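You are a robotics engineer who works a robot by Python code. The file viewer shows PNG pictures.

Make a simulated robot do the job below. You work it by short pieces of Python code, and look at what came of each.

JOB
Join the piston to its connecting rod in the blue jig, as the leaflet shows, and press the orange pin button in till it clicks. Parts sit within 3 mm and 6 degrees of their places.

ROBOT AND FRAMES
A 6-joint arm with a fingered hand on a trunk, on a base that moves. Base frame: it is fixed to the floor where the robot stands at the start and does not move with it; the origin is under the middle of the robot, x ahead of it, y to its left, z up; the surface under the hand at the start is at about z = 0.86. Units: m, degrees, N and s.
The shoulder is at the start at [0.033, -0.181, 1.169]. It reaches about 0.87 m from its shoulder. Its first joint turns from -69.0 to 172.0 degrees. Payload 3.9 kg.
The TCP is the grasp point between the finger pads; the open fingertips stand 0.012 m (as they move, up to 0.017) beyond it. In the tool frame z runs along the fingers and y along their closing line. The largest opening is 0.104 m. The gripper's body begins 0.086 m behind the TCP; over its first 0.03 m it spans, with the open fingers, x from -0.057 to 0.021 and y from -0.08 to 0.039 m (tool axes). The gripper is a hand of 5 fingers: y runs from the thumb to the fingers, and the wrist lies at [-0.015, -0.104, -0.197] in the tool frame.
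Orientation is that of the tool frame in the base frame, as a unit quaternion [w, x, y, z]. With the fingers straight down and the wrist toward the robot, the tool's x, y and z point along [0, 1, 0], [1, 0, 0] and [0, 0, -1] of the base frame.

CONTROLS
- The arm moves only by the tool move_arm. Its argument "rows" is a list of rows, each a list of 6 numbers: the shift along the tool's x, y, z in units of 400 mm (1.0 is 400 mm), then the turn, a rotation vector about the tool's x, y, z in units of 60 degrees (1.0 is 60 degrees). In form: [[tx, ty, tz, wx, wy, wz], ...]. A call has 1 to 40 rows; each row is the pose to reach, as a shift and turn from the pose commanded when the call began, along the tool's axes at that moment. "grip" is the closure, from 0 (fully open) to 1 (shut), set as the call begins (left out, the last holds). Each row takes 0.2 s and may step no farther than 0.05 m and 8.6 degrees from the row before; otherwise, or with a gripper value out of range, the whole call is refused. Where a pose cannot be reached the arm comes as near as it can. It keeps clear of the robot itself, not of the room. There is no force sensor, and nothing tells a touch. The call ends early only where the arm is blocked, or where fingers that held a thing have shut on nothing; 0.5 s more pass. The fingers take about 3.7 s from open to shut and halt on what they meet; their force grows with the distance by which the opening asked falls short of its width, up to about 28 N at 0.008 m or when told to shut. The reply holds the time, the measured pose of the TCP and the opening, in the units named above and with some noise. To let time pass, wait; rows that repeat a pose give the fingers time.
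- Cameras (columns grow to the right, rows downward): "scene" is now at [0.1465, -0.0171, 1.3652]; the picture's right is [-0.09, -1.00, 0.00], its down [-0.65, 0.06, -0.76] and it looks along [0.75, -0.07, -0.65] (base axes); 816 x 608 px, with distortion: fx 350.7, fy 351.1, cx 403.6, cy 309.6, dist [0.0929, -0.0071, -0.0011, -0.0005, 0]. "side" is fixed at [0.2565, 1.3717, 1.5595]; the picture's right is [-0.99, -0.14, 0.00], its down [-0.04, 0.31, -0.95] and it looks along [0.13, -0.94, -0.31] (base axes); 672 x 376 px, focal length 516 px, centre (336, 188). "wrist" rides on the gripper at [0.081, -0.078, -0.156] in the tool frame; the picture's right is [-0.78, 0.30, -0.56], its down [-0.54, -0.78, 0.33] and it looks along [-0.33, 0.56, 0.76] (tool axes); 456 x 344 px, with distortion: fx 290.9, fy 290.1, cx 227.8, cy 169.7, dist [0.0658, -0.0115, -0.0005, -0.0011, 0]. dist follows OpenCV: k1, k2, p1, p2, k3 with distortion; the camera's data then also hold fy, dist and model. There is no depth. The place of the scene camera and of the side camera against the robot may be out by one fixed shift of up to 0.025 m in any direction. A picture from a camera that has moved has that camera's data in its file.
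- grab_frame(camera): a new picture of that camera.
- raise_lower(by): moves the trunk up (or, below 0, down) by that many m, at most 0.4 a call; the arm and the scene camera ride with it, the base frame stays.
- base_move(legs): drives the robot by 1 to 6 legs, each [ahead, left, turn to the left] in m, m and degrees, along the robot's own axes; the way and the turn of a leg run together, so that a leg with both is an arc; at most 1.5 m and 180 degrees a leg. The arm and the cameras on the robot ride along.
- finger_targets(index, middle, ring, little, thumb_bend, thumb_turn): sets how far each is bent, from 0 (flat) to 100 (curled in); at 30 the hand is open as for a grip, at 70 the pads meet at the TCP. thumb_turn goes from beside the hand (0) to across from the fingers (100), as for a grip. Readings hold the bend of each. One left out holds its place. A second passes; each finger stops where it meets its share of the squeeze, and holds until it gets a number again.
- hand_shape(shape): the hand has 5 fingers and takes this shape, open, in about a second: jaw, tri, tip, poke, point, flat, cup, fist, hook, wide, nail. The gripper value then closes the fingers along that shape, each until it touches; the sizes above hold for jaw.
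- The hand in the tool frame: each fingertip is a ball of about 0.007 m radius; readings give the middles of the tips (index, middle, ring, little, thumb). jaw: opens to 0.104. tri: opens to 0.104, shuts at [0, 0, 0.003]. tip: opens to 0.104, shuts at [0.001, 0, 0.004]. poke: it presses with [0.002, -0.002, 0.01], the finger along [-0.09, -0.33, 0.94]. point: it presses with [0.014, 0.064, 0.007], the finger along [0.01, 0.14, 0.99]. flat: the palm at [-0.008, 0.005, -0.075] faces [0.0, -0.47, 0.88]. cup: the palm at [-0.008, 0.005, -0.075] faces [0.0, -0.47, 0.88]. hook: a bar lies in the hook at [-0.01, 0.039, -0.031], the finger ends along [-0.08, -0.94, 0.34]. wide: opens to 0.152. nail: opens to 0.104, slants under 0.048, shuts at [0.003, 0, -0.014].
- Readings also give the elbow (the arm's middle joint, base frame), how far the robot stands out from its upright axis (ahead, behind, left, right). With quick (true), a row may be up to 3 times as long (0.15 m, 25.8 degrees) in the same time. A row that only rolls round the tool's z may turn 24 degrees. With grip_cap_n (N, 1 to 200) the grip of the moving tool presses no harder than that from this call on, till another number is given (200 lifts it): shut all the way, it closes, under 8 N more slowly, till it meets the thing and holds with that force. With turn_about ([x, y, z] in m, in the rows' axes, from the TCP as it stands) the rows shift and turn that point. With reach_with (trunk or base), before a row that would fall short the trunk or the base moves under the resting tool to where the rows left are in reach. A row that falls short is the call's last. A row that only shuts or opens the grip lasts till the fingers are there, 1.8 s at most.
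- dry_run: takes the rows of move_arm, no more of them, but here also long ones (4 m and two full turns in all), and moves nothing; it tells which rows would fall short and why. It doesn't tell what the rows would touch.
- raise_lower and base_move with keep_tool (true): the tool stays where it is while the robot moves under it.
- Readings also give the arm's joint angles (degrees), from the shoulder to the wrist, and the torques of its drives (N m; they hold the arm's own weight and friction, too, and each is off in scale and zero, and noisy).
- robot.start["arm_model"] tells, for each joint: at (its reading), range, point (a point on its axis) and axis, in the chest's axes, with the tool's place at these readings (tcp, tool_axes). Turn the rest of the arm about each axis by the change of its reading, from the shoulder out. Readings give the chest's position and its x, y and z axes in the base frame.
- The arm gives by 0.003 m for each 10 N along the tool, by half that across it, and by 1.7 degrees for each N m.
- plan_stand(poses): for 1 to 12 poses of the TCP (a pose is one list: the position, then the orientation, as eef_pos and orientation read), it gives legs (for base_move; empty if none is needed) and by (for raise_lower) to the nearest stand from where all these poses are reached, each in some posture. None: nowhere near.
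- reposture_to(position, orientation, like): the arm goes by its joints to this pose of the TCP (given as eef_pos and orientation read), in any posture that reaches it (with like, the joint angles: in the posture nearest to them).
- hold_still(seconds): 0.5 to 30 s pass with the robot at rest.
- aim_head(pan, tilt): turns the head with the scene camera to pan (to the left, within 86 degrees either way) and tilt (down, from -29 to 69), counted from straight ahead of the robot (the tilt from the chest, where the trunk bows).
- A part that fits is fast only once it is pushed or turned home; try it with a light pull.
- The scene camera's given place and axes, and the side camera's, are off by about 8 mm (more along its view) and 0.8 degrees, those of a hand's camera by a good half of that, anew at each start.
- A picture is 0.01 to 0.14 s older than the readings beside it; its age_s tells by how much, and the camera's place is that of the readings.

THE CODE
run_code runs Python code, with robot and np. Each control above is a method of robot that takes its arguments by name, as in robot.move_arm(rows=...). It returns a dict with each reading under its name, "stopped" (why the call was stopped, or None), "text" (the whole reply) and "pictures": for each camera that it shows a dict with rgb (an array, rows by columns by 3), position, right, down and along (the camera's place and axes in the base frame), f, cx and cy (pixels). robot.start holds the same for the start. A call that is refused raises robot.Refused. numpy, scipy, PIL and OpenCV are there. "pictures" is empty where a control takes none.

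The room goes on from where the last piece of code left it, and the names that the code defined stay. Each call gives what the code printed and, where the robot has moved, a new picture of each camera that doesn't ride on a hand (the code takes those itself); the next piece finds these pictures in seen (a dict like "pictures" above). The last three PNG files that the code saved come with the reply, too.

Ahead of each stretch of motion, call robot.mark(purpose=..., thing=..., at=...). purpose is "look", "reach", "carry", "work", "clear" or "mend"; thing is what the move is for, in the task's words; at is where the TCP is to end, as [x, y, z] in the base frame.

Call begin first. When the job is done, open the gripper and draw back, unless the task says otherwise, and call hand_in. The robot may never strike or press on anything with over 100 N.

Request:
begin()

```text
The code runs in /workdir/runs/start0.
time_s: 0.0
eef_pos: [0.3009, -0.5821, 1.2836]
orientation: [-0.001, 0.707, 0.707, 0.001]
finger_gap: 0.1039
shape: jaw
bend: [30.0, 30.0, 30.0, 30.0, 30.0, 97.0]
fingertips: [[0.0065, 0.0574, 0.0027], [-0.0107, 0.0594, 0.0041], [-0.0278, 0.0591, 0.0003], [-0.0425, 0.0574, -0.0192], [-0.0006, -0.0596, 0.0025]]
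joint angles: [45.6, 110.9, 0.0, 87.9, 110.6, -94.3, -2.1]
joint torques: [2.7, 12.96, 0.29, -0.96, -0.51, 0.74, 0.2]
elbow: [-0.0205, -0.4909, 1.2779]
trunk travel left (down, up): [-0.276, 0.181]
robot x, y, heading: [0.0006, -0.0019, -0.2]
stands out: [0.377, 0.284, 0.284, 0.644]
chest position: [-0.007, -0.0048, 1.1712]
chest axes: [[0.9962, 0.0004, -0.087], [0.0, 1.0, 0.0044], [0.087, -0.0044, 0.9962]]
head pan, tilt: [-5.5, 35.8]
at 0 s; pictures: scene, side
```

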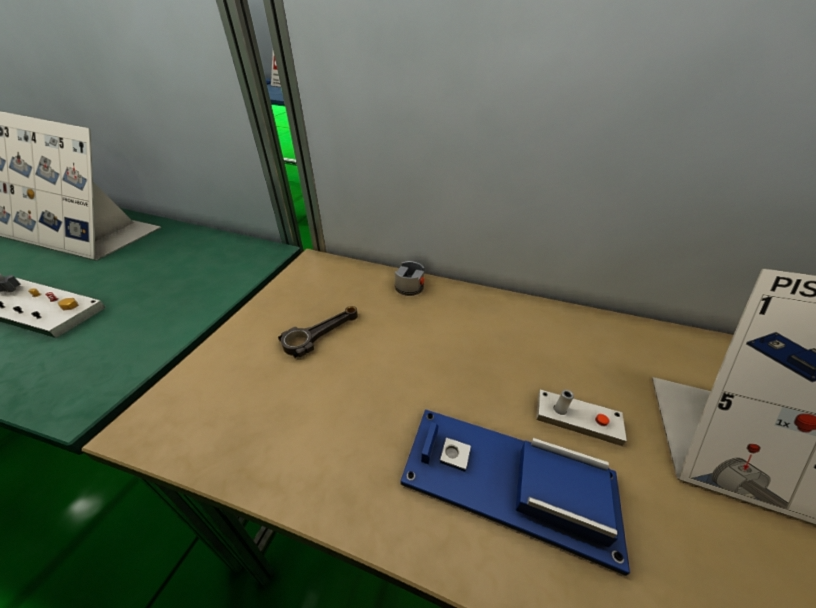

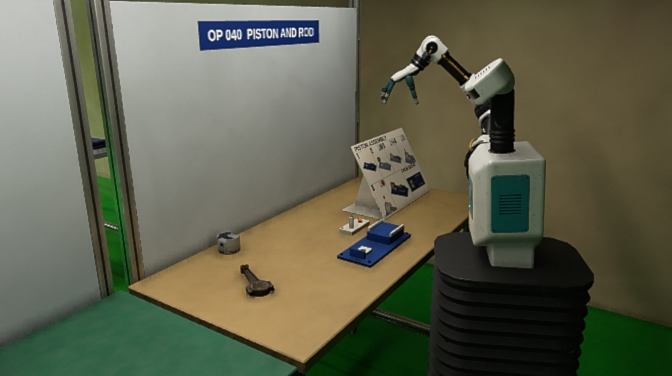

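```python
from PIL import Image
import json
print({k:v for k,v in robot.start.items() if k not in ('pictures','text')})
for k,v in robot.start['pictures'].items():
    print(k,{a:b for a,b in v.items() if a!='rgb'})
P0=robot.start['pictures']
robot.mark(purpose='look',thing='leaflet',at=[0.3009,-0.5821,1.2836])
r=robot.aim_head(pan=-50,tilt=33)
print(r['text'])
def save(p,name,box=None,s=2):
    im=Image.fromarray(p['rgb'] if isinstance(p,dict) else p)
    if box: im=im.crop(box)
    im=im.resize((int(im.width*s),int(im.height*s)),Image.LANCZOS); im.save(name)
r=robot.grab_frame(camera='wrist')
print(r['text'])
save(r['pictures']['wrist'],'w.png')
```

```text
{'stopped': None, 'time_s': 0.0, 'eef_pos': [0.3009, -0.5821, 1.2836], 'orientation': [-0.001, 0.707, 0.707, 0.001], 'finger_gap': 0.1039, 'shape': 'jaw', 'bend': [30.0, 30.0, 30.0, 30.0, 30.0, 97.0], 'fingertips': [[0.0065, 0.0574, 0.0027], [-0.0107, 0.0594, 0.0041], [-0.0278, 0.0591, 0.0003], [-0.0425, 0.0574, -0.0192], [-0.0006, -0.0596, 0.0025]], 'joint angles': [45.6, 110.9, 0.0, 87.9, 110.6, -94.3, -2.1], 'joint torques': [2.7, 12.96, 0.29, -0.96, -0.51, 0.74, 0.2], 'elbow': [-0.0205, -0.4909, 1.2779], 'trunk travel left (down, up)': [-0.276, 0.181], 'robot x, y, heading': [0.0006, -0.0019, -0.2], 'stands out': [0.377, 0.284, 0.284, 0.644], 'chest position': [-0.007, -0.0048, 1.1712], 'chest axes': [[0.9962, 0.0004, -0.087], [0.0, 1.0, 0.0044], [0.087, -0.0044, 0.9962]], 'head pan, tilt': [-5.5, 35.8], 'arm_model': {'at': [45.58, 110.92, 0.0, 87.88, 110.64, -94.33, -2.11], 'range': [[-66.0, 170.0], [-23.0, 147.0], [0.0, 0.0], [2.0, 144.0], [-164.0, 164.0], [-115.0, 115.0], [-172.0, 172.0]], 'point': [[0.0399, -0.1065, 0.0015], [0.0399, -0.1762, 0.0018], [0.0145, -0.2688, 0.0271], [-0.0237, -0.4848, 0.1072], [0.0348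, -0.5157, 0.1842], [0.1753, -0.5839, 0.3321], [0.2121, -0.5843, 0.2912]], 'axis': [[-0.0004, -1.0, 0.0044], [-0.7, -0.0029, -0.7142], [0.0, 0.0, 0.0], [-0.6669, 0.3602, 0.6523], [0.6901, -0.0316, 0.7231], [-0.028, -0.9995, -0.017], [0.669, -0.0061, -0.7432]], 'slides': [False, False, False, False, False, False, False], 'tcp': [0.2965, -0.5704, 0.1446], 'tool_axes': [[0.0005, 1.0, -0.0077], [0.9962, 0.0001, 0.087], [0.087, -0.0077, -0.9962]]}}
scene {'position': array([ 0.1465, -0.0171,  1.3652]), 'right': array([-0.0948, -0.9955,  0.0039]), 'down': array([-0.6504,  0.0589, -0.7573]), 'along': array([ 0.7537, -0.0743, -0.6531]), 'f': 350.7, 'cx': 403.6, 'cy': 309.6, 'fy': 351.1, 'dist': array([ 0.0929, -0.0071, -0.0011, -0.0005,  0.    ]), 'model': 'radial', 'age_s': 0.036}
wrist {'position': array([ 0.2245, -0.5008,  1.4399]), 'right': array([ 0.2976, -0.7769,  0.5548]), 'down': array([-0.7765, -0.5352, -0.3328]), 'along': array([ 0.5555, -0.3317, -0.7625]), 'f': 290.9, 'cx': 227.8, 'cy': 169.7, 'fy': 290.1, 'dist': array([ 0.0658, -0.0115, -0.0005, -0.0011,  0.    ]), 'model': 'radial', 'age_s': 0.039}
side {'position': array([0.2565, 1.3717, 1.5595]), 'right': array([-0.9902, -0.1398,  0.    ]), 'down': array([-0.0439,  0.3111, -0.9494]), 'along': array([ 0.1328, -0.94  , -0.3141]), 'f': 516.5, 'cx': 336.0, 'cy': 188.0, 'age_s': 0.07}
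time_s: 1.5
eef_pos: [0.3009, -0.582, 1.2834]
orientation: [-0.001, 0.707, 0.707, 0.001]
finger_gap: 0.1039
shape: jaw
bend: [30.0, 30.0, 30.0, 30.0, 30.0, 97.0]
fingertips: [[0.0065, 0.0574, 0.0027], [-0.0107, 0.0594, 0.0041], [-0.0278, 0.0591, 0.0003], [-0.0425, 0.0574, -0.0192], [-0.0006, -0.0596, 0.0025]]
joint angles: [45.7, 110.8, 0.0, 87.9, 110.6, -94.4, -2.0]
joint torques: [2.41, 13.1, 0.25, -0.18, -0.58, 0.65, 0.15]
elbow: [-0.0211, -0.4903, 1.2755]
trunk travel left (down, up): [-0.276, 0.181]
robot x, y, heading: [0.0006, -0.0019, -0.2]
stands out: [0.377, 0.284, 0.284, 0.644]
chest position: [-0.007, -0.0049, 1.1712]
chest axes: [[0.9962, 0.0004, -0.087], [0.0, 1.0, 0.0044], [0.087, -0.0044, 0.9962]]
head pan, tilt: [-50.0, 33.0]
taken
at 2 s; pictures: scene, side, w.png
```

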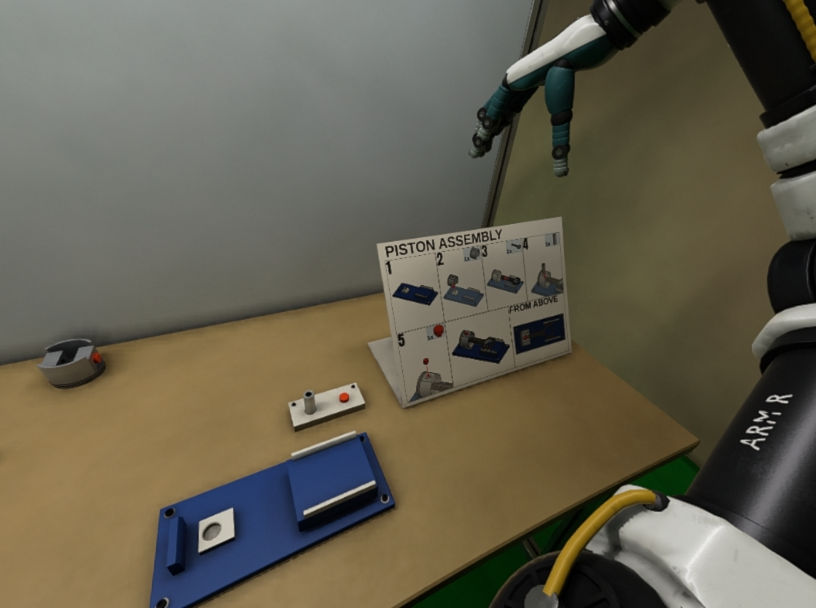

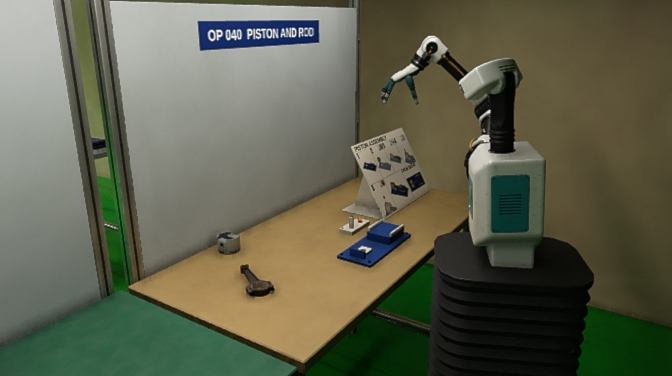

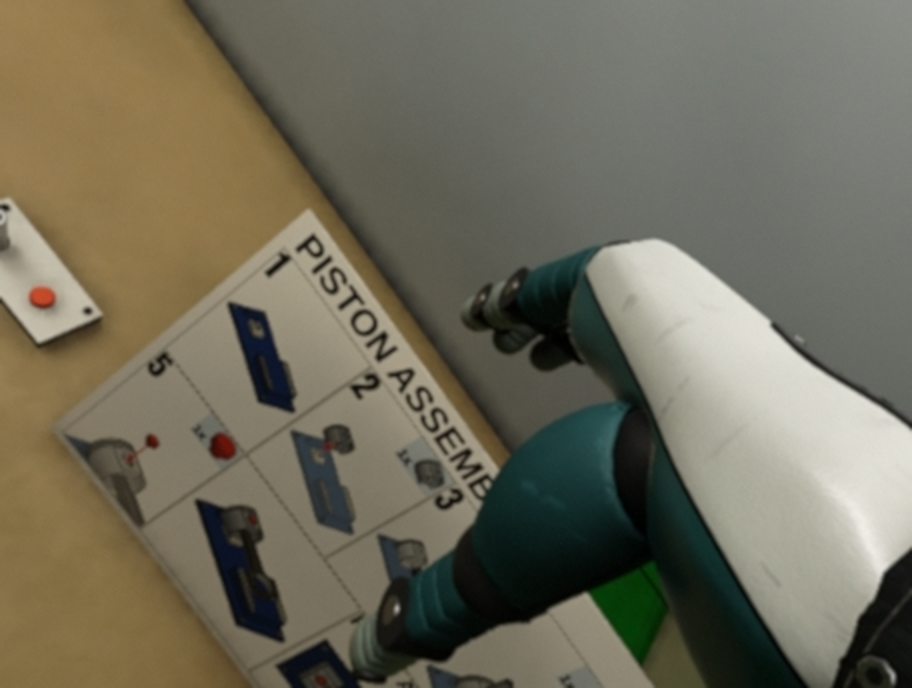

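```python
import cv2
def avg(cam,n=6):
    ps=[robot.grab_frame(camera=cam)['pictures'][cam] for _ in range(n)]
    p=dict(ps[-1]); p['rgb']=np.clip(np.mean([q['rgb'].astype(float) for q in ps],0)+.5,0,255).astype(np.uint8)
    for k in ('position','right','down','along'): p[k]=np.mean([q[k] for q in ps],0)
    return p
S1=avg('scene',8); W1=avg('wrist',8)
save(S1,'a.png',(370,205,590,415),5)
save(P0['scene'],'b.png',(380,370,660,590),4)
save(P0['scene'],'c.png',(260,240,450,380),6)
print({a:b for a,b in S1.items() if a!='rgb'})
```

```text
{'position': array([ 0.1077, -0.0971,  1.374 ]), 'right': array([-0.7627, -0.6436,  0.0638]), 'down': array([-0.422 ,  0.4206, -0.8031]), 'along': array([ 0.4901, -0.6394, -0.5924]), 'f': 350.7, 'cx': 403.6, 'cy': 309.6, 'fy': 351.1, 'dist': array([ 0.0929, -0.0071, -0.0011, -0.0005,  0.    ]), 'model': 'radial', 'age_s': 0.02}
at 2 s; pictures: a.png, b.png, c.png
```

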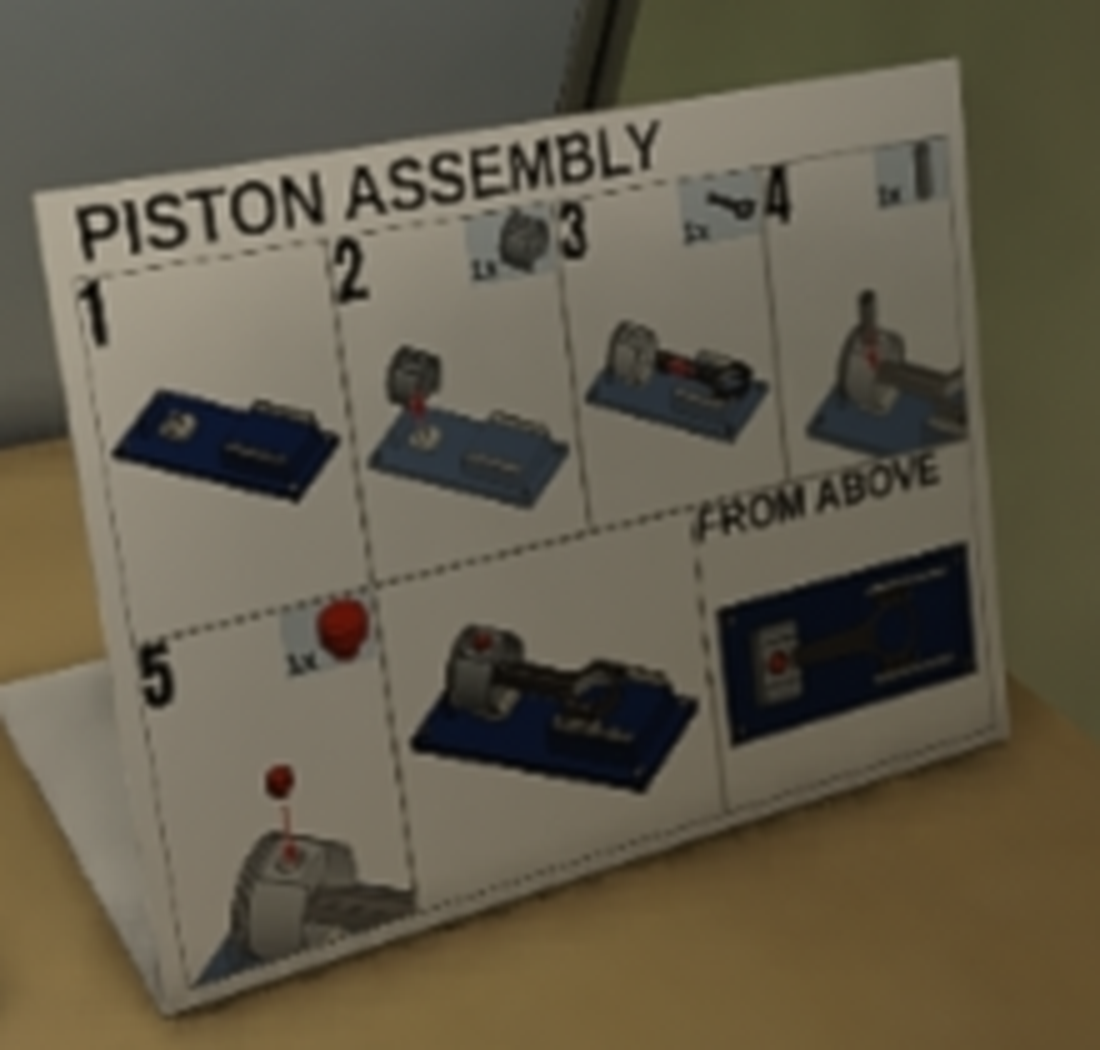

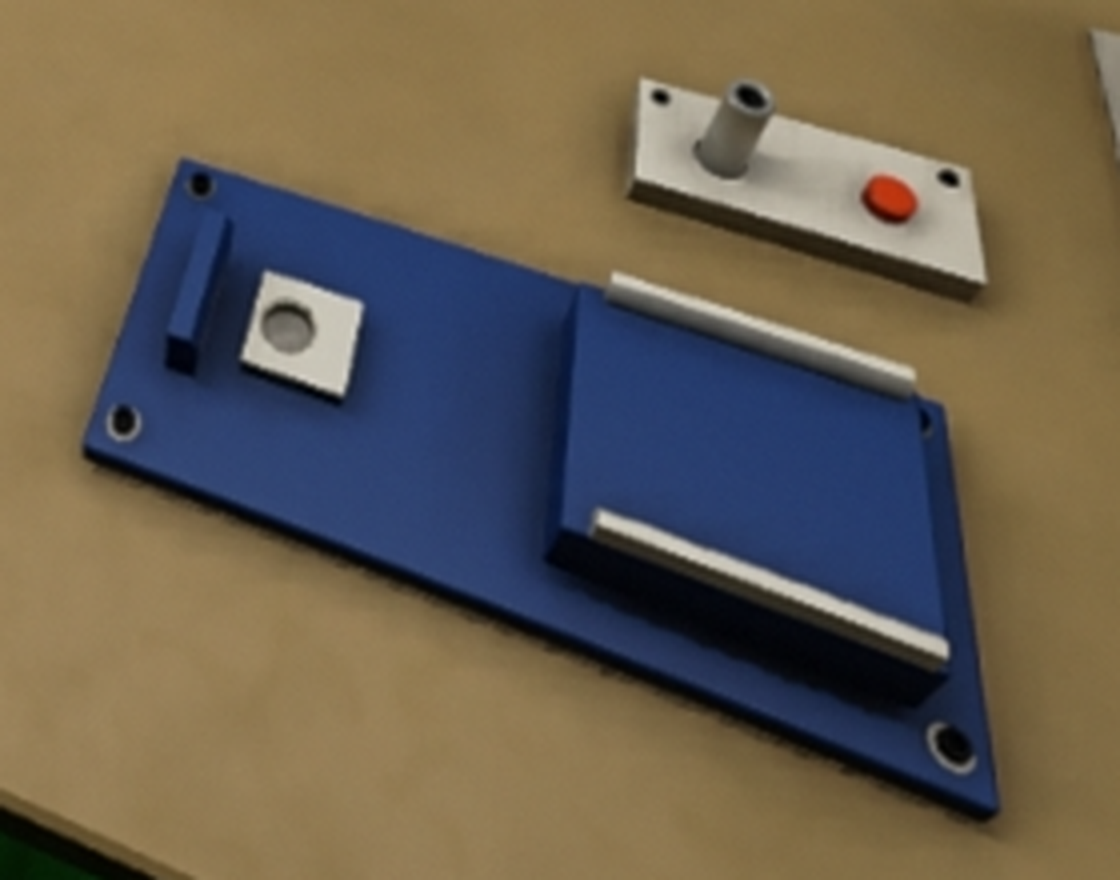

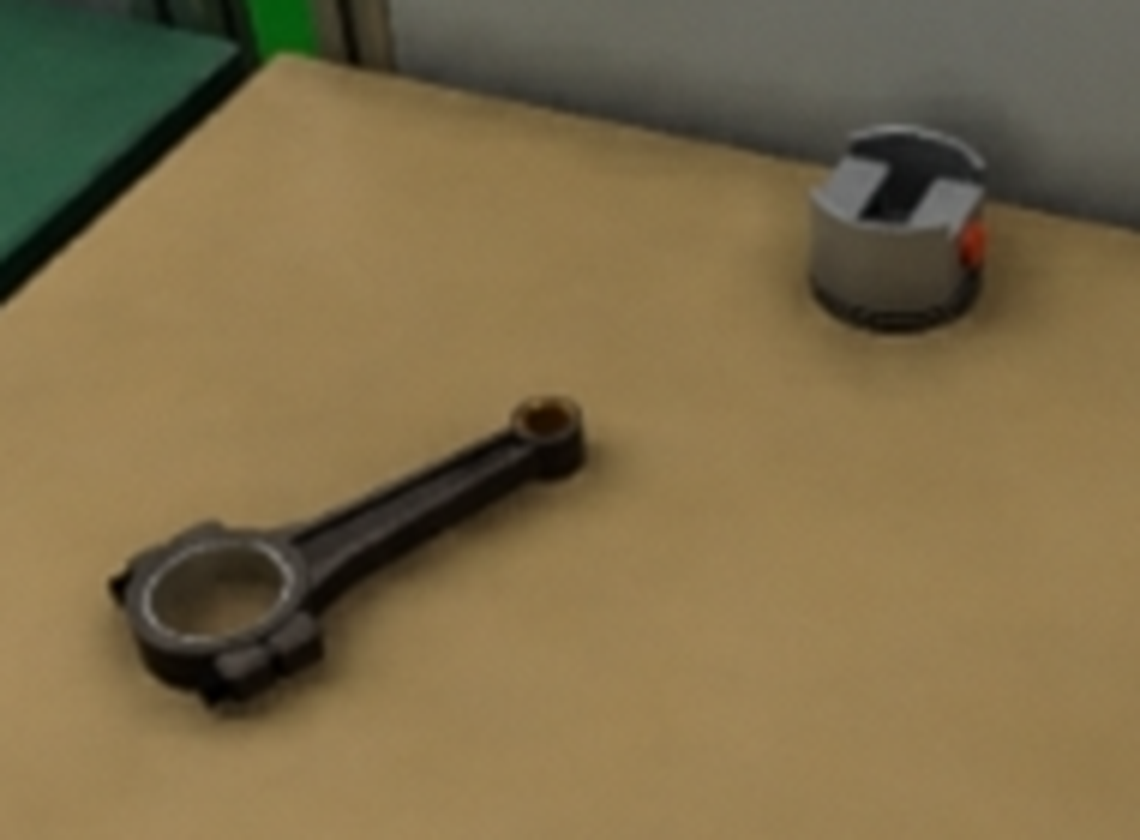

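```python
def ray(p,uv):
    uv=np.array(uv,float).reshape(-1,1,2)
    K=np.array([[p['f'],0,p['cx']],[0,p.get('fy',p['f']),p['cy']],[0,0,1]])
    d=np.array(p.get('dist',np.zeros(5)),float)
    n=cv2.undistortPointsIter(uv,K,d,None,None,(cv2.TERM_CRITERIA_COUNT|cv2.TERM_CRITERIA_EPS,50,1e-10)).reshape(-1,2)
    v=n[:,:1]*p['right']+n[:,1:]*p['down']+p['along']
    return v/np.linalg.norm(v,axis=1,keepdims=True)
def onz(p,uv,z):
    v=ray(p,uv); t=(z-p['position'][2])/v[:,2]
    return p['position']+v*t[:,None]
def proj(p,X):
    X=np.array(X,float).reshape(-1,3)-p['position']
    x=X@p['right']/(X@p['along']); y=X@p['down']/(X@p['along'])
    k1,k2,p1,p2,k3=p.get('dist',np.zeros(5)); r2=x*x+y*y; g=1+k1*r2+k2*r2*r2+k3*r2**3
    xd=x*g+2*p1*x*y+p2*(r2+2*x*x); yd=y*g+p1*(r2+2*y*y)+2*p2*x*y
    return np.c_[p['f']*xd+p['cx'],p.get('fy',p['f'])*yd+p['cy']]
def tri(obs):
    A=np.zeros((3,3));b=np.zeros(3)
    for p,uv in obs:
        v=ray(p,uv)[0]; M=np.eye(3)-np.outer(v,v); A+=M; b+=M@p['position']
    X=np.linalg.solve(A,b)
    return X,[ (proj(p,X)[0]-uv).round(1) for p,uv in obs]
def ortho(p,z,x0,x1,y0,y1,res=0.0005):
    xs=np.arange(x1,x0,-res); ys=np.arange(y1,y0,-res)
    XX,YY=np.meshgrid(xs,ys,indexing='ij')
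    uv=proj(p,np.c_[XX.ravel(),YY.ravel(),np.full(XX.size,z)]).astype(np.float32)
    return cv2.remap(p['rgb'],uv[:,0].reshape(XX.shape),uv[:,1].reshape(XX.shape),cv2.INTER_CUBIC)
np.set_printoptions(precision=4,suppress=True)
im=Image.fromarray(W1['rgb']).resize((456*5,344*5),Image.LANCZOS).rotate(53,center=(700,1250),resample=Image.BICUBIC).crop((0,700,1400,1720)); im=Image.fromarray((255*(np.array(im)/255)**.65).astype(np.uint8)); im.save('a.png')
SD=avg('side',8)
save(SD,'b.png',(200,200,430,310),6)
save(S1,'c.png',(20,320,130,400),9)
S0=P0['scene']
print('table corners',tri([(S0,(306,249)),(SD,(129,287))]),tri([(S0,(83,450)),(SD,(304,365))]))
print('jig',onz(S0,[(425.5,409.5),(401,481),(630,572),(616,471)],0.87))
print('pin',tri([(S0,(567.5,394.5)),(S1,(309,393.5)),(SD,(351,218))]))
print('button',tri([(S0,(602.5,419.5)),(S1,(344,397.5)),(SD,(360,220.5))]))
print('piston',onz(S0,[(409,285)],0.86),'rod',onz(S0,[(351,310),(296,338)],0.88))
```

```text
table corners (array([1.0188, 0.1707, 0.8433]), [array([-0.2,  2.5]), array([-1.3, -2.1])]) (array([0.4696, 0.4296, 0.8344]), [array([-3.2,  7.3]), array([-3.9, -2.4])])
jig [[ 0.4687 -0.0853  0.87  ]
 [ 0.3624 -0.0361  0.87  ]
 [ 0.2483 -0.2829  0.87  ]
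 [ 0.354  -0.3317  0.87  ]]
pin (array([ 0.4515, -0.3083,  0.8987]), [array([3.4, 4.1]), array([-0.4,  5.9]), array([-3.1, -2.6])])
button (array([ 0.4235, -0.358 ,  0.8693]), [array([3.6, 4.2]), array([-0.3,  4.7]), array([-2.8, -2.1])])
piston [[ 0.8182 -0.096   0.86  ]] rod [[0.7151 0.0383 0.88  ]
 [0.6421 0.141  0.88  ]]
at 2 s; pictures: a.png, b.png, c.png
```

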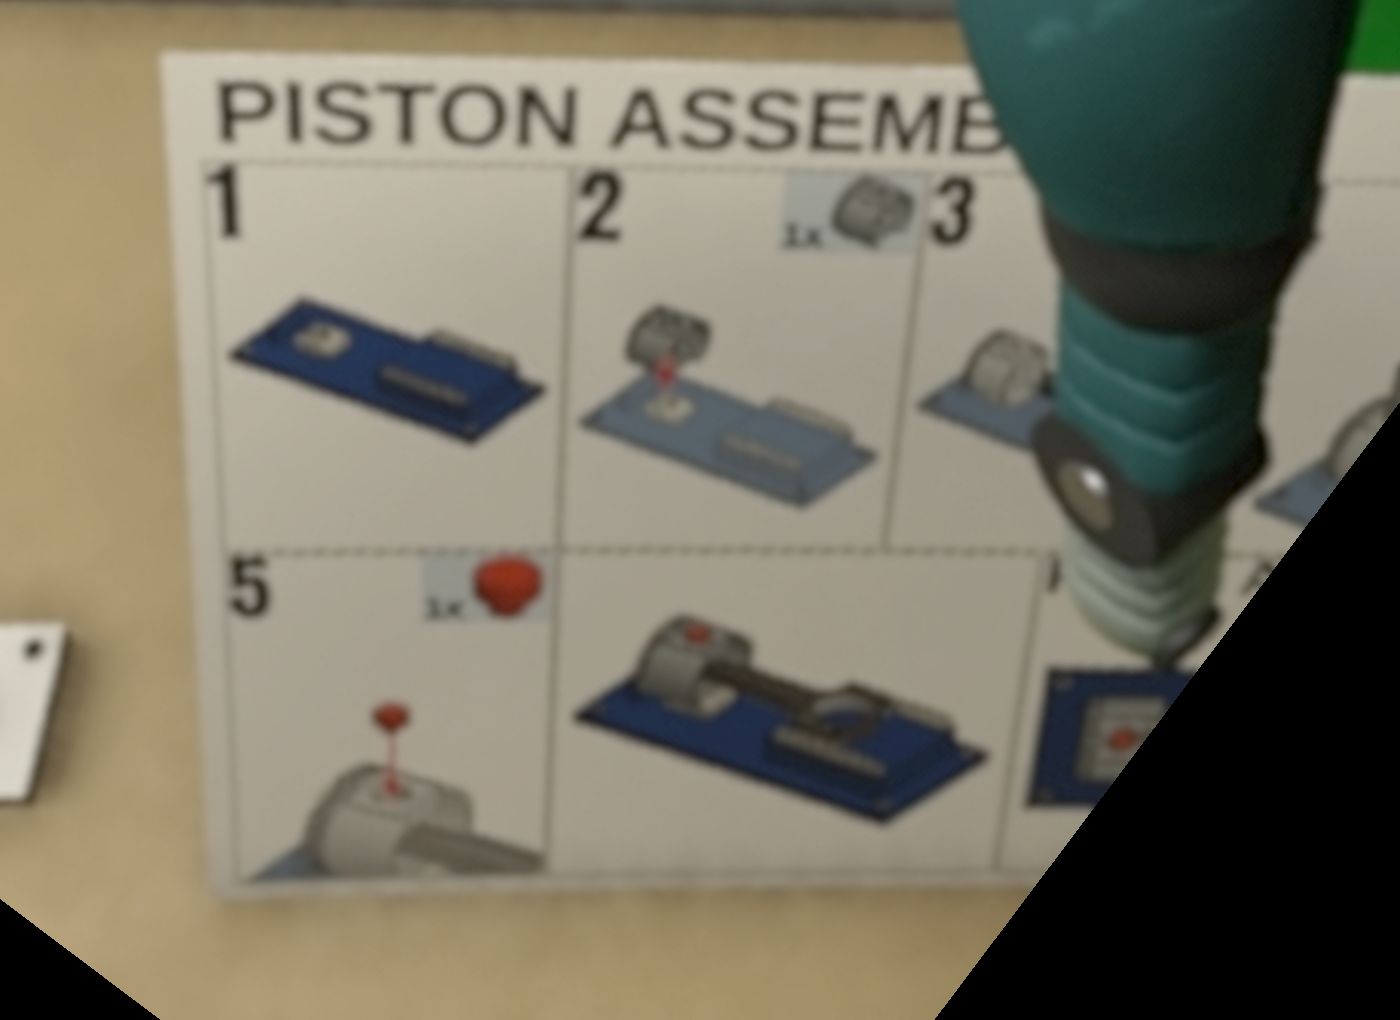

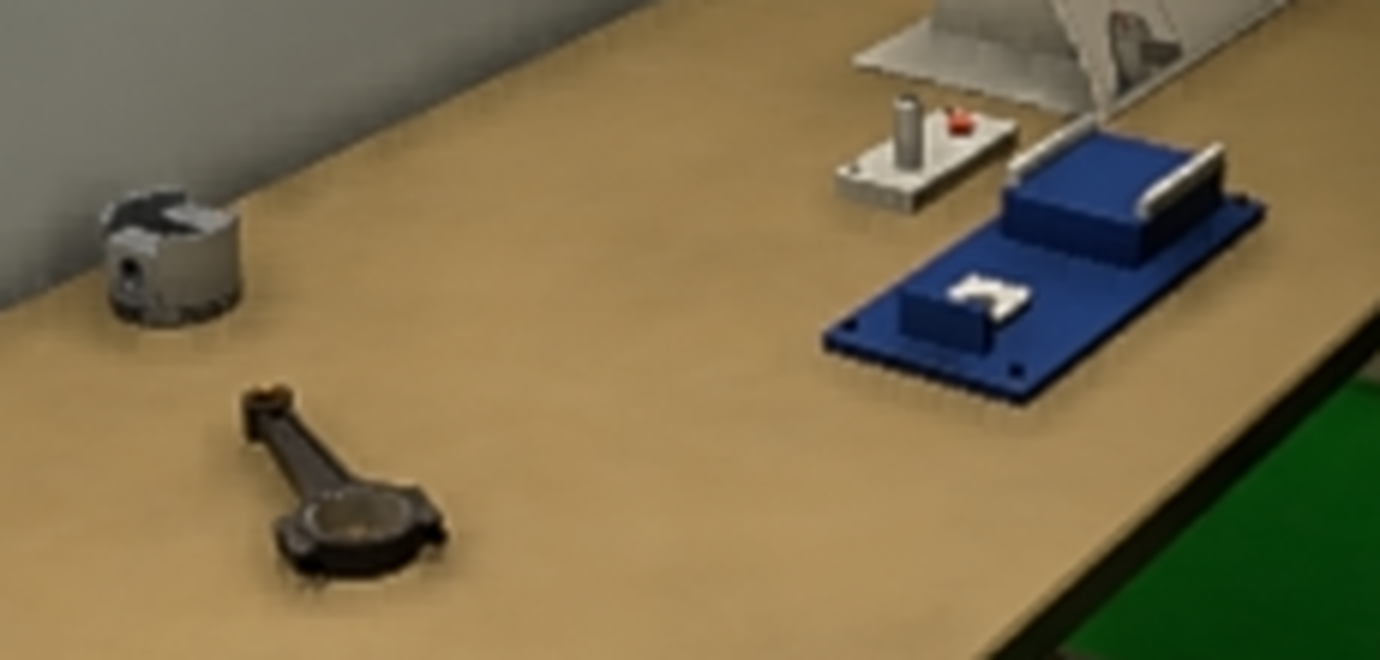

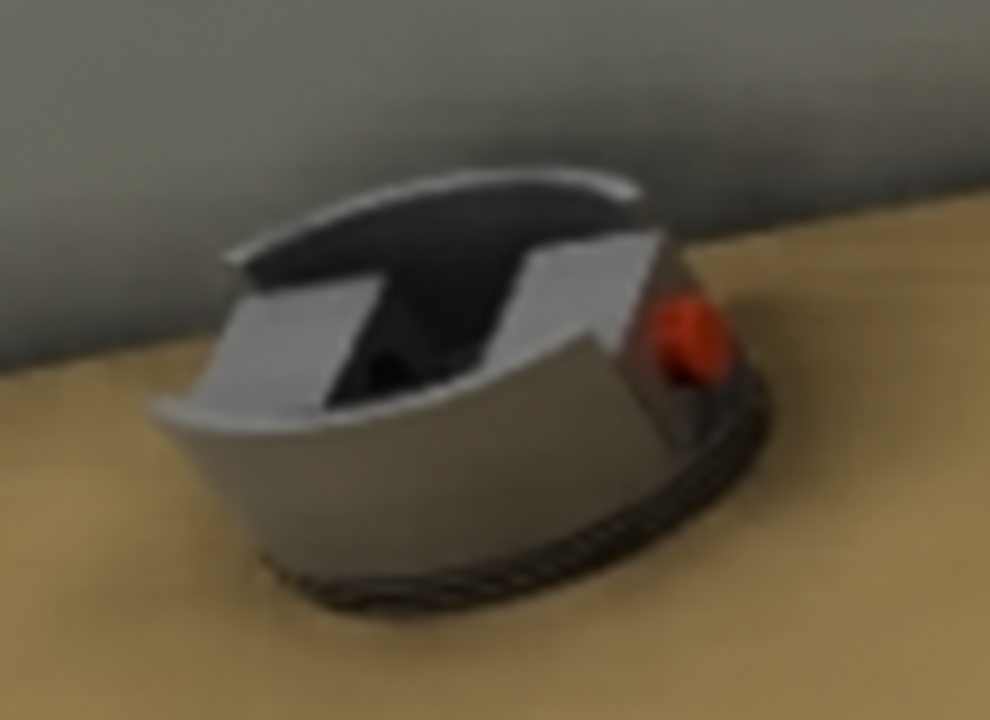

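```python
from scipy.spatial.transform import Rotation as Rot, Slerp
from scipy.optimize import least_squares
for z in (0.86,0.845):
    c=onz(S0,[(306,249),(83,450),(462,607),(733,333)],z); print(z,c)
    print(np.degrees(np.arctan2(*(c[0]-c[1])[[1,0]])),np.degrees(np.arctan2(*(c[1]-c[2])[[1,0]])),np.degrees(np.arctan2(*(c[0]-c[3])[[1,0]])))
    print('S1',onz(S1,[(699,441),(395,607),(0,366),(383,293)],z))
    print('side',onz(SD,[(129,287),(304,365),(358,177),(432,253)],z))
print('bellows',onz(SD,[(436,238),(447,232),(567,241),(593,275),(581,287),(478,289),(455,281),(435,262)],0.86))
Image.fromarray(ortho(S0,0.86,0.1,1.05,-0.55,0.5,0.001)).save('a.png')
save(SD,'b.png',(340,20,620,376),3)
save(SD,'c.png',(60,150,300,376),4)
print(robot.start['text'])
print([m for m in dir(robot) if not m.startswith('_')])
```

```text
0.86 [[ 1.0039  0.1656  0.86  ]
 [ 0.4649  0.4101  0.86  ]
 [ 0.2335 -0.091   0.86  ]
 [ 0.6021 -0.7031  0.86  ]]
-24.40450072599296 65.21544710542226 65.17509225719643
S1 [[-0.0559 -0.7207  0.86  ]
 [ 0.1776 -0.2161  0.86  ]
 [ 0.9192 -0.0323  0.86  ]
 [ 0.6186 -0.6694  0.86  ]]
side [[ 0.9915  0.2093  0.86  ]
 [ 0.4524  0.4695  0.86  ]
 [ 0.4744 -0.8957  0.86  ]
 [ 0.1649 -0.1236  0.86  ]]
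0.845 [[ 1.0294  0.171   0.845 ]
 [ 0.4744  0.4228  0.845 ]
 [ 0.2361 -0.0932  0.845 ]
 [ 0.6156 -0.7235  0.845 ]]
-24.40450072599295 65.21544710542227 65.17509225719643
S1 [[-0.0607 -0.7389  0.845 ]
 [ 0.1797 -0.2195  0.845 ]
 [ 0.9428 -0.0304  0.845 ]
 [ 0.6335 -0.6861  0.845 ]]
side [[ 1.0072  0.1844  0.845 ]
 [ 0.4566  0.4502  0.845 ]
 [ 0.4791 -0.9443  0.845 ]
 [ 0.1629 -0.1556  0.845 ]]
bellows [[ 0.1477 -0.2426  0.86  ]
 [ 0.1082 -0.2993  0.86  ]
 [-0.2782 -0.2781  0.86  ]
 [-0.2855 -0.0408  0.86  ]
 [-0.2304  0.0368  0.86  ]
 [ 0.0493  0.0873  0.86  ]
 [ 0.1076  0.0504  0.86  ]
 [ 0.1582 -0.0615  0.86  ]]
time_s: 0.0
eef_pos: [0.3009, -0.5821, 1.2836]
orientation: [-0.001, 0.707, 0.707, 0.001]
finger_gap: 0.1039
shape: jaw
bend: [30.0, 30.0, 30.0, 30.0, 30.0, 97.0]
fingertips: [[0.0065, 0.0574, 0.0027], [-0.0107, 0.0594, 0.0041], [-0.0278, 0.0591, 0.0003], [-0.0425, 0.0574, -0.0192], [-0.0006, -0.0596, 0.0025]]
joint angles: [45.6, 110.9, 0.0, 87.9, 110.6, -94.3, -2.1]
joint torques: [2.7, 12.96, 0.29, -0.96, -0.51, 0.74, 0.2]
elbow: [-0.0205, -0.4909, 1.2779]
trunk travel left (down, up): [-0.276, 0.181]
robot x, y, heading: [0.0006, -0.0019, -0.2]
stands out: [0.377, 0.284, 0.284, 0.644]
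chest position: [-0.007, -0.0048, 1.1712]
chest axes: [[0.9962, 0.0004, -0.087], [0.0, 1.0, 0.0044], [0.087, -0.0044, 0.9962]]
head pan, tilt: [-5.5, 35.8]
['Refused', 'start']
at 2 s; pictures: a.png, b.png, c.png
```

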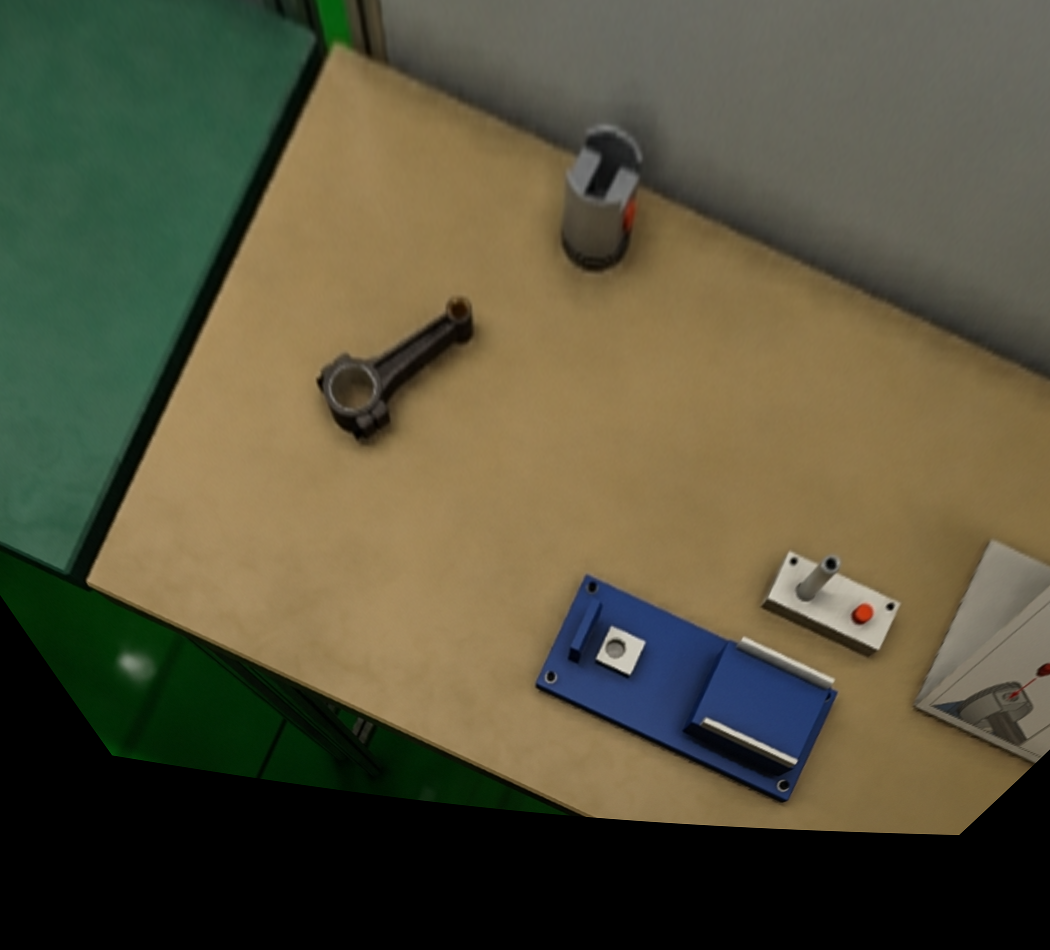

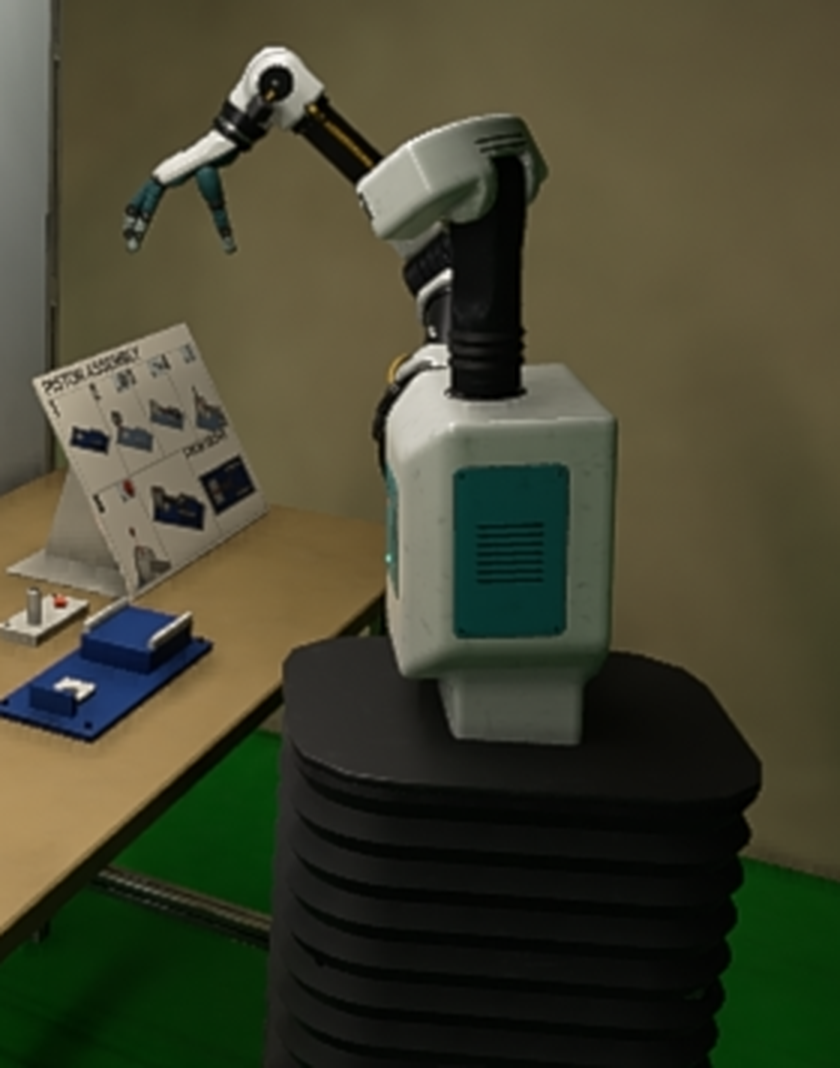

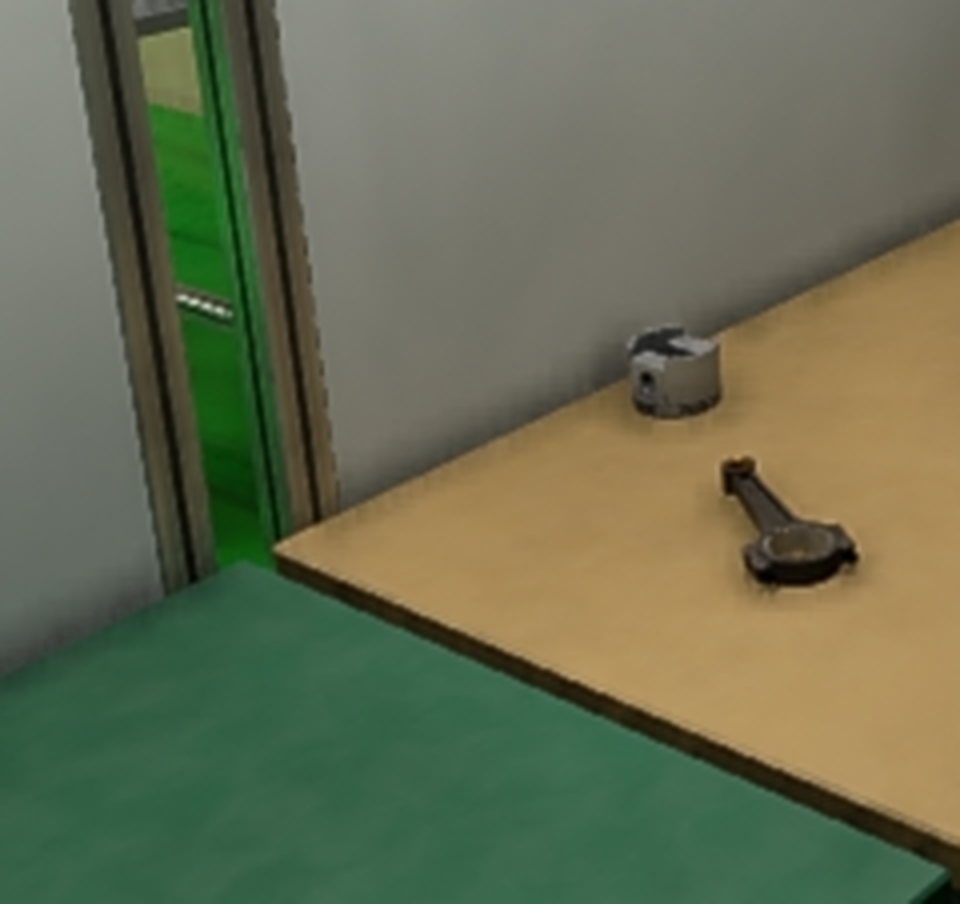

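```python
AM=robot.start['arm_model']
q_at=np.array(AM['at']); PT=np.array(AM['point']); AX=np.array(AM['axis']); RNG=np.array(AM['range'])
JI=[0,1,3,4,5,6]
for i in JI: AX[i]/=np.linalg.norm(AX[i])
T_tcp=np.array(AM['tcp']); T_R=Rot.from_matrix(np.array(AM['tool_axes']).T).as_matrix()
def rod_(a,th):
    K=np.array([[0,-a[2],a[1]],[a[2],0,-a[0]],[-a[1],a[0],0]]); return np.eye(3)+np.sin(th)*K+(1-np.cos(th))*K@K
def fk(q,full=False):
    R=np.eye(3); t=np.zeros(3); pts=[];axs=[]
    for i in JI:
        pts.append(R@PT[i]+t); axs.append(R@AX[i])
        Ri=rod_(AX[i],np.radians(q[i]-q_at[i])); t=t+R@(PT[i]-Ri@PT[i]); R=R@Ri
    if full: return R@T_tcp+t,R@T_R,np.array(pts),np.array(axs)
    return R@T_tcp+t,R@T_R
def ik(p,R,q0,it=60):
    q=np.array(q0,float)
    for k in range(it):
        pp,RR,pts,axs=fk(q,True)
        e=np.r_[p-pp,0.3*Rot.from_matrix(R@RR.T).as_rotvec()]
        if np.linalg.norm(e)<1e-5: break
        J=np.r_[np.cross(axs,pp-pts).T,0.3*axs.T]
        d=np.linalg.solve(J.T@J+1e-4*np.eye(6),J.T@e); d*=min(1,0.4/max(abs(d).max(),1e-9))
        q[JI]+=np.degrees(d)
    return q,np.linalg.norm(e)
def margin(q): return np.min(np.minimum(q-RNG[:,0],RNG[:,1]-q)[JI])
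def Rz(a): return Rot.from_euler('z',a,degrees=True).as_matrix()
def Rx(a): return Rot.from_euler('x',a,degrees=True).as_matrix()
def Ry(a): return Rot.from_euler('y',a,degrees=True).as_matrix()
TH=-24.8; RT=Rz(TH)   # table frame -> base
DOWN=np.array([[0,1,0],[1,0,0],[0,0,-1.]]).T
CH_R0=np.array(robot.start['chest axes']).T; CH_P0=np.array(robot.start['chest position'])
def chest(u,v,head,dz):
    return RT@np.array([u,v,0])+Rz(head)@CH_P0+[0,0,dz], Rz(head)@CH_R0
qn=np.array([30,40,0,80,60,-40,0.])
poses={'pick':([0.785,0.258,0.885],Rz(-8)@Rx(-45)@DOWN),
 'place':([0.41,0.068,0.91],Rx(45)@DOWN),
 'rodpick':([0.555,0.385,0.875],Rz(-120)@DOWN),
 'rodplace':([0.41,-0.05,0.91],DOWN),
 'pin':([0.54,-0.085,0.9],DOWN),'btn':([0.54,-0.14,0.88],DOWN),'ins':([0.41,0.068,0.99],DOWN)}
def path_ik(cp,cR,seq,q0,n=12):
    q=np.array(q0,float); out=[]
    for (p,R) in seq:
        p=cR.T@(RT@np.array(p)-cp); R=cR.T@RT@R
        p0,R0=fk(q); sl=Slerp([0,1],Rot.from_matrix([R0,R])); m=1e9;ee=0
        for s in np.linspace(0,1,n+1)[1:]:
            q,e=ik(p0+(p-p0)*s,sl(s).as_matrix(),q,25); m=min(m,margin(q)); ee=max(ee,e)
        out.append((q.copy(),m,ee))
    return out
for st in [(0,0.38,0,0),(0,0.38,0,-0.08),(0,0.38,0,0.08),(0,0.38,-25,0),(0,0.32,10,0)]:
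    cp,cR=chest(*st); print(st)
    o=path_ik(cp,cR,[([0.45,0.1,1.05],DOWN)],q_at); qh=o[0][0]; print('  hub',o[0][0].round(0),o[0][1:])
    for k,ps in poses.items():
        o=path_ik(cp,cR,[ps],qh); print('  ',k,o[0][0].round(0),round(o[0][1]),round(o[0][2],4))
```

```text
(0, 0.38, 0, 0)
  hub [  37.   66.    0.  147.   75. -131.   73.] (np.float64(-16.38136278970137), np.float64(0.12813043648810918))
   pick [ 70.   5.   0.  16. -54. -69.  27.] -38 0.0
   place [-76.  63.   0. 157.  -8. -14.  91.] -20 0.4048
   rodpick [  53.   -9.    0.   62.  -35. -139.  133.] -39 0.0365
   rodplace [ -30.   18.    0.  181.   17. -141.   43.] -41 0.3811
   pin [ 10.  65.   0. 110.  64. -91.  34.] -12 0.2992
   btn [ -6.  73.   0. 117.  73. -64.  30.] -16 0.3789
   ins [   9.   30.    0.  172.   21. -154.   46.] -45 0.1809
(0, 0.38, 0, -0.08)
  hub [  51.   82.    0.  142.   85. -118.   66.] (np.float64(-3.762872520222814), np.float64(0.09909188218292034))
   pick [ 72.   5.   0.  28. -51. -78.  16.] -35 0.0
   place [  27.   65.    0.  145.   76. -105.   86.] -8 0.2948
   rodpick [  57.    1.    0.   84.  120. -203.  272.] -102 0.076
   rodplace [   2.   42.    0.  165.   21. -155.   48.] -40 0.2723
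   pin [ 18.  75.   0. 122.  71. -93.  47.] -3 0.2864
   btn [ -3.  98.   0. 118.  82. -60.  46.] -3 0.3392
   ins [  43.   82.    0.  153.   85. -120.   73.] -9 0.1575
(0, 0.38, 0, 0.08)
  hub [  11.   60.    0.  154.   60. -124.   73.] (np.float64(-15.731741610254971), np.float64(0.17594581265154882))
   pick [ 67.   5.   0.   8. -56. -62.  37.] -29 0.0231
   place [-75.  97.   0. 122.  97.  47.  30.] -12 0.2555
   rodpick [  48.   -9.    0.   55.  -30. -130.  140.] -32 0.0
   rodplace [-101.   26.    0.  173.    9.  -19.   16.] -35 0.5788
   pin [-11.  68.   0. 110.  71. -57.  24.] -9 0.3683
   btn [-51. 102.   0.  69. 170. -16. -48.] -9 0.3468
   ins [ -19.   24.    0.  169.   21. -121.   40.] -32 0.2571
(0, 0.38, -25, 0)
  hub [  44.   22.    0.  133.   30. -131.   20.] (np.float64(-16.062904844075973), np.float64(0.03816544403902329))
   pick [ 71. -18.   0.  15. -61. -69.  26.] -14 0.0816
   place [-20. 103.   0. 111. 162. -18. -22.] -21 0.0566
   rodpick [  77.  -32.    0.   10.  -29. -117.  147.] -17 0.0
   rodplace [  8.  61.   0. 123.  55. -80.  27.] -10 0.0897
   pin [ 29.  45.   0.  95.  45. -81.   4.] -10 0.0
   btn [ 31.  49.   0.  85.  50. -75.  -4.] -8 0.0
   ins [  9.  75.   0. 143.  55. -82.  51.] -15 0.0031
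(0, 0.32, 10, 0)
  hub [  40.   71.    0.  158.   81. -136.   86.] (np.float64(-20.676005425662737), np.float64(0.13909788538202075))
   pick [-76. 166.   0.  55. 103. -56.  67.] -26 0.0119
   place [-92.  21.   0. 159. -20.  -2.  78.] -51 0.299
   rodpick [  51.   10.    0.   77.  152. -208.  304.] -132 0.0617
   rodplace [-67.  37.   0. 167. -35. -72.  78.] -52 0.2649
   pin [ -22.   53.    0.  142.    2. -117.   55.] -45 0.3463
   btn [ -34.   46.    0.  144.   20. -112.   64.] -48 0.394
   ins [   9.   28.    0.  176.    6. -162.   41.] -53 0.1448
at 2 s; pictures: none, as the robot has not moved
```

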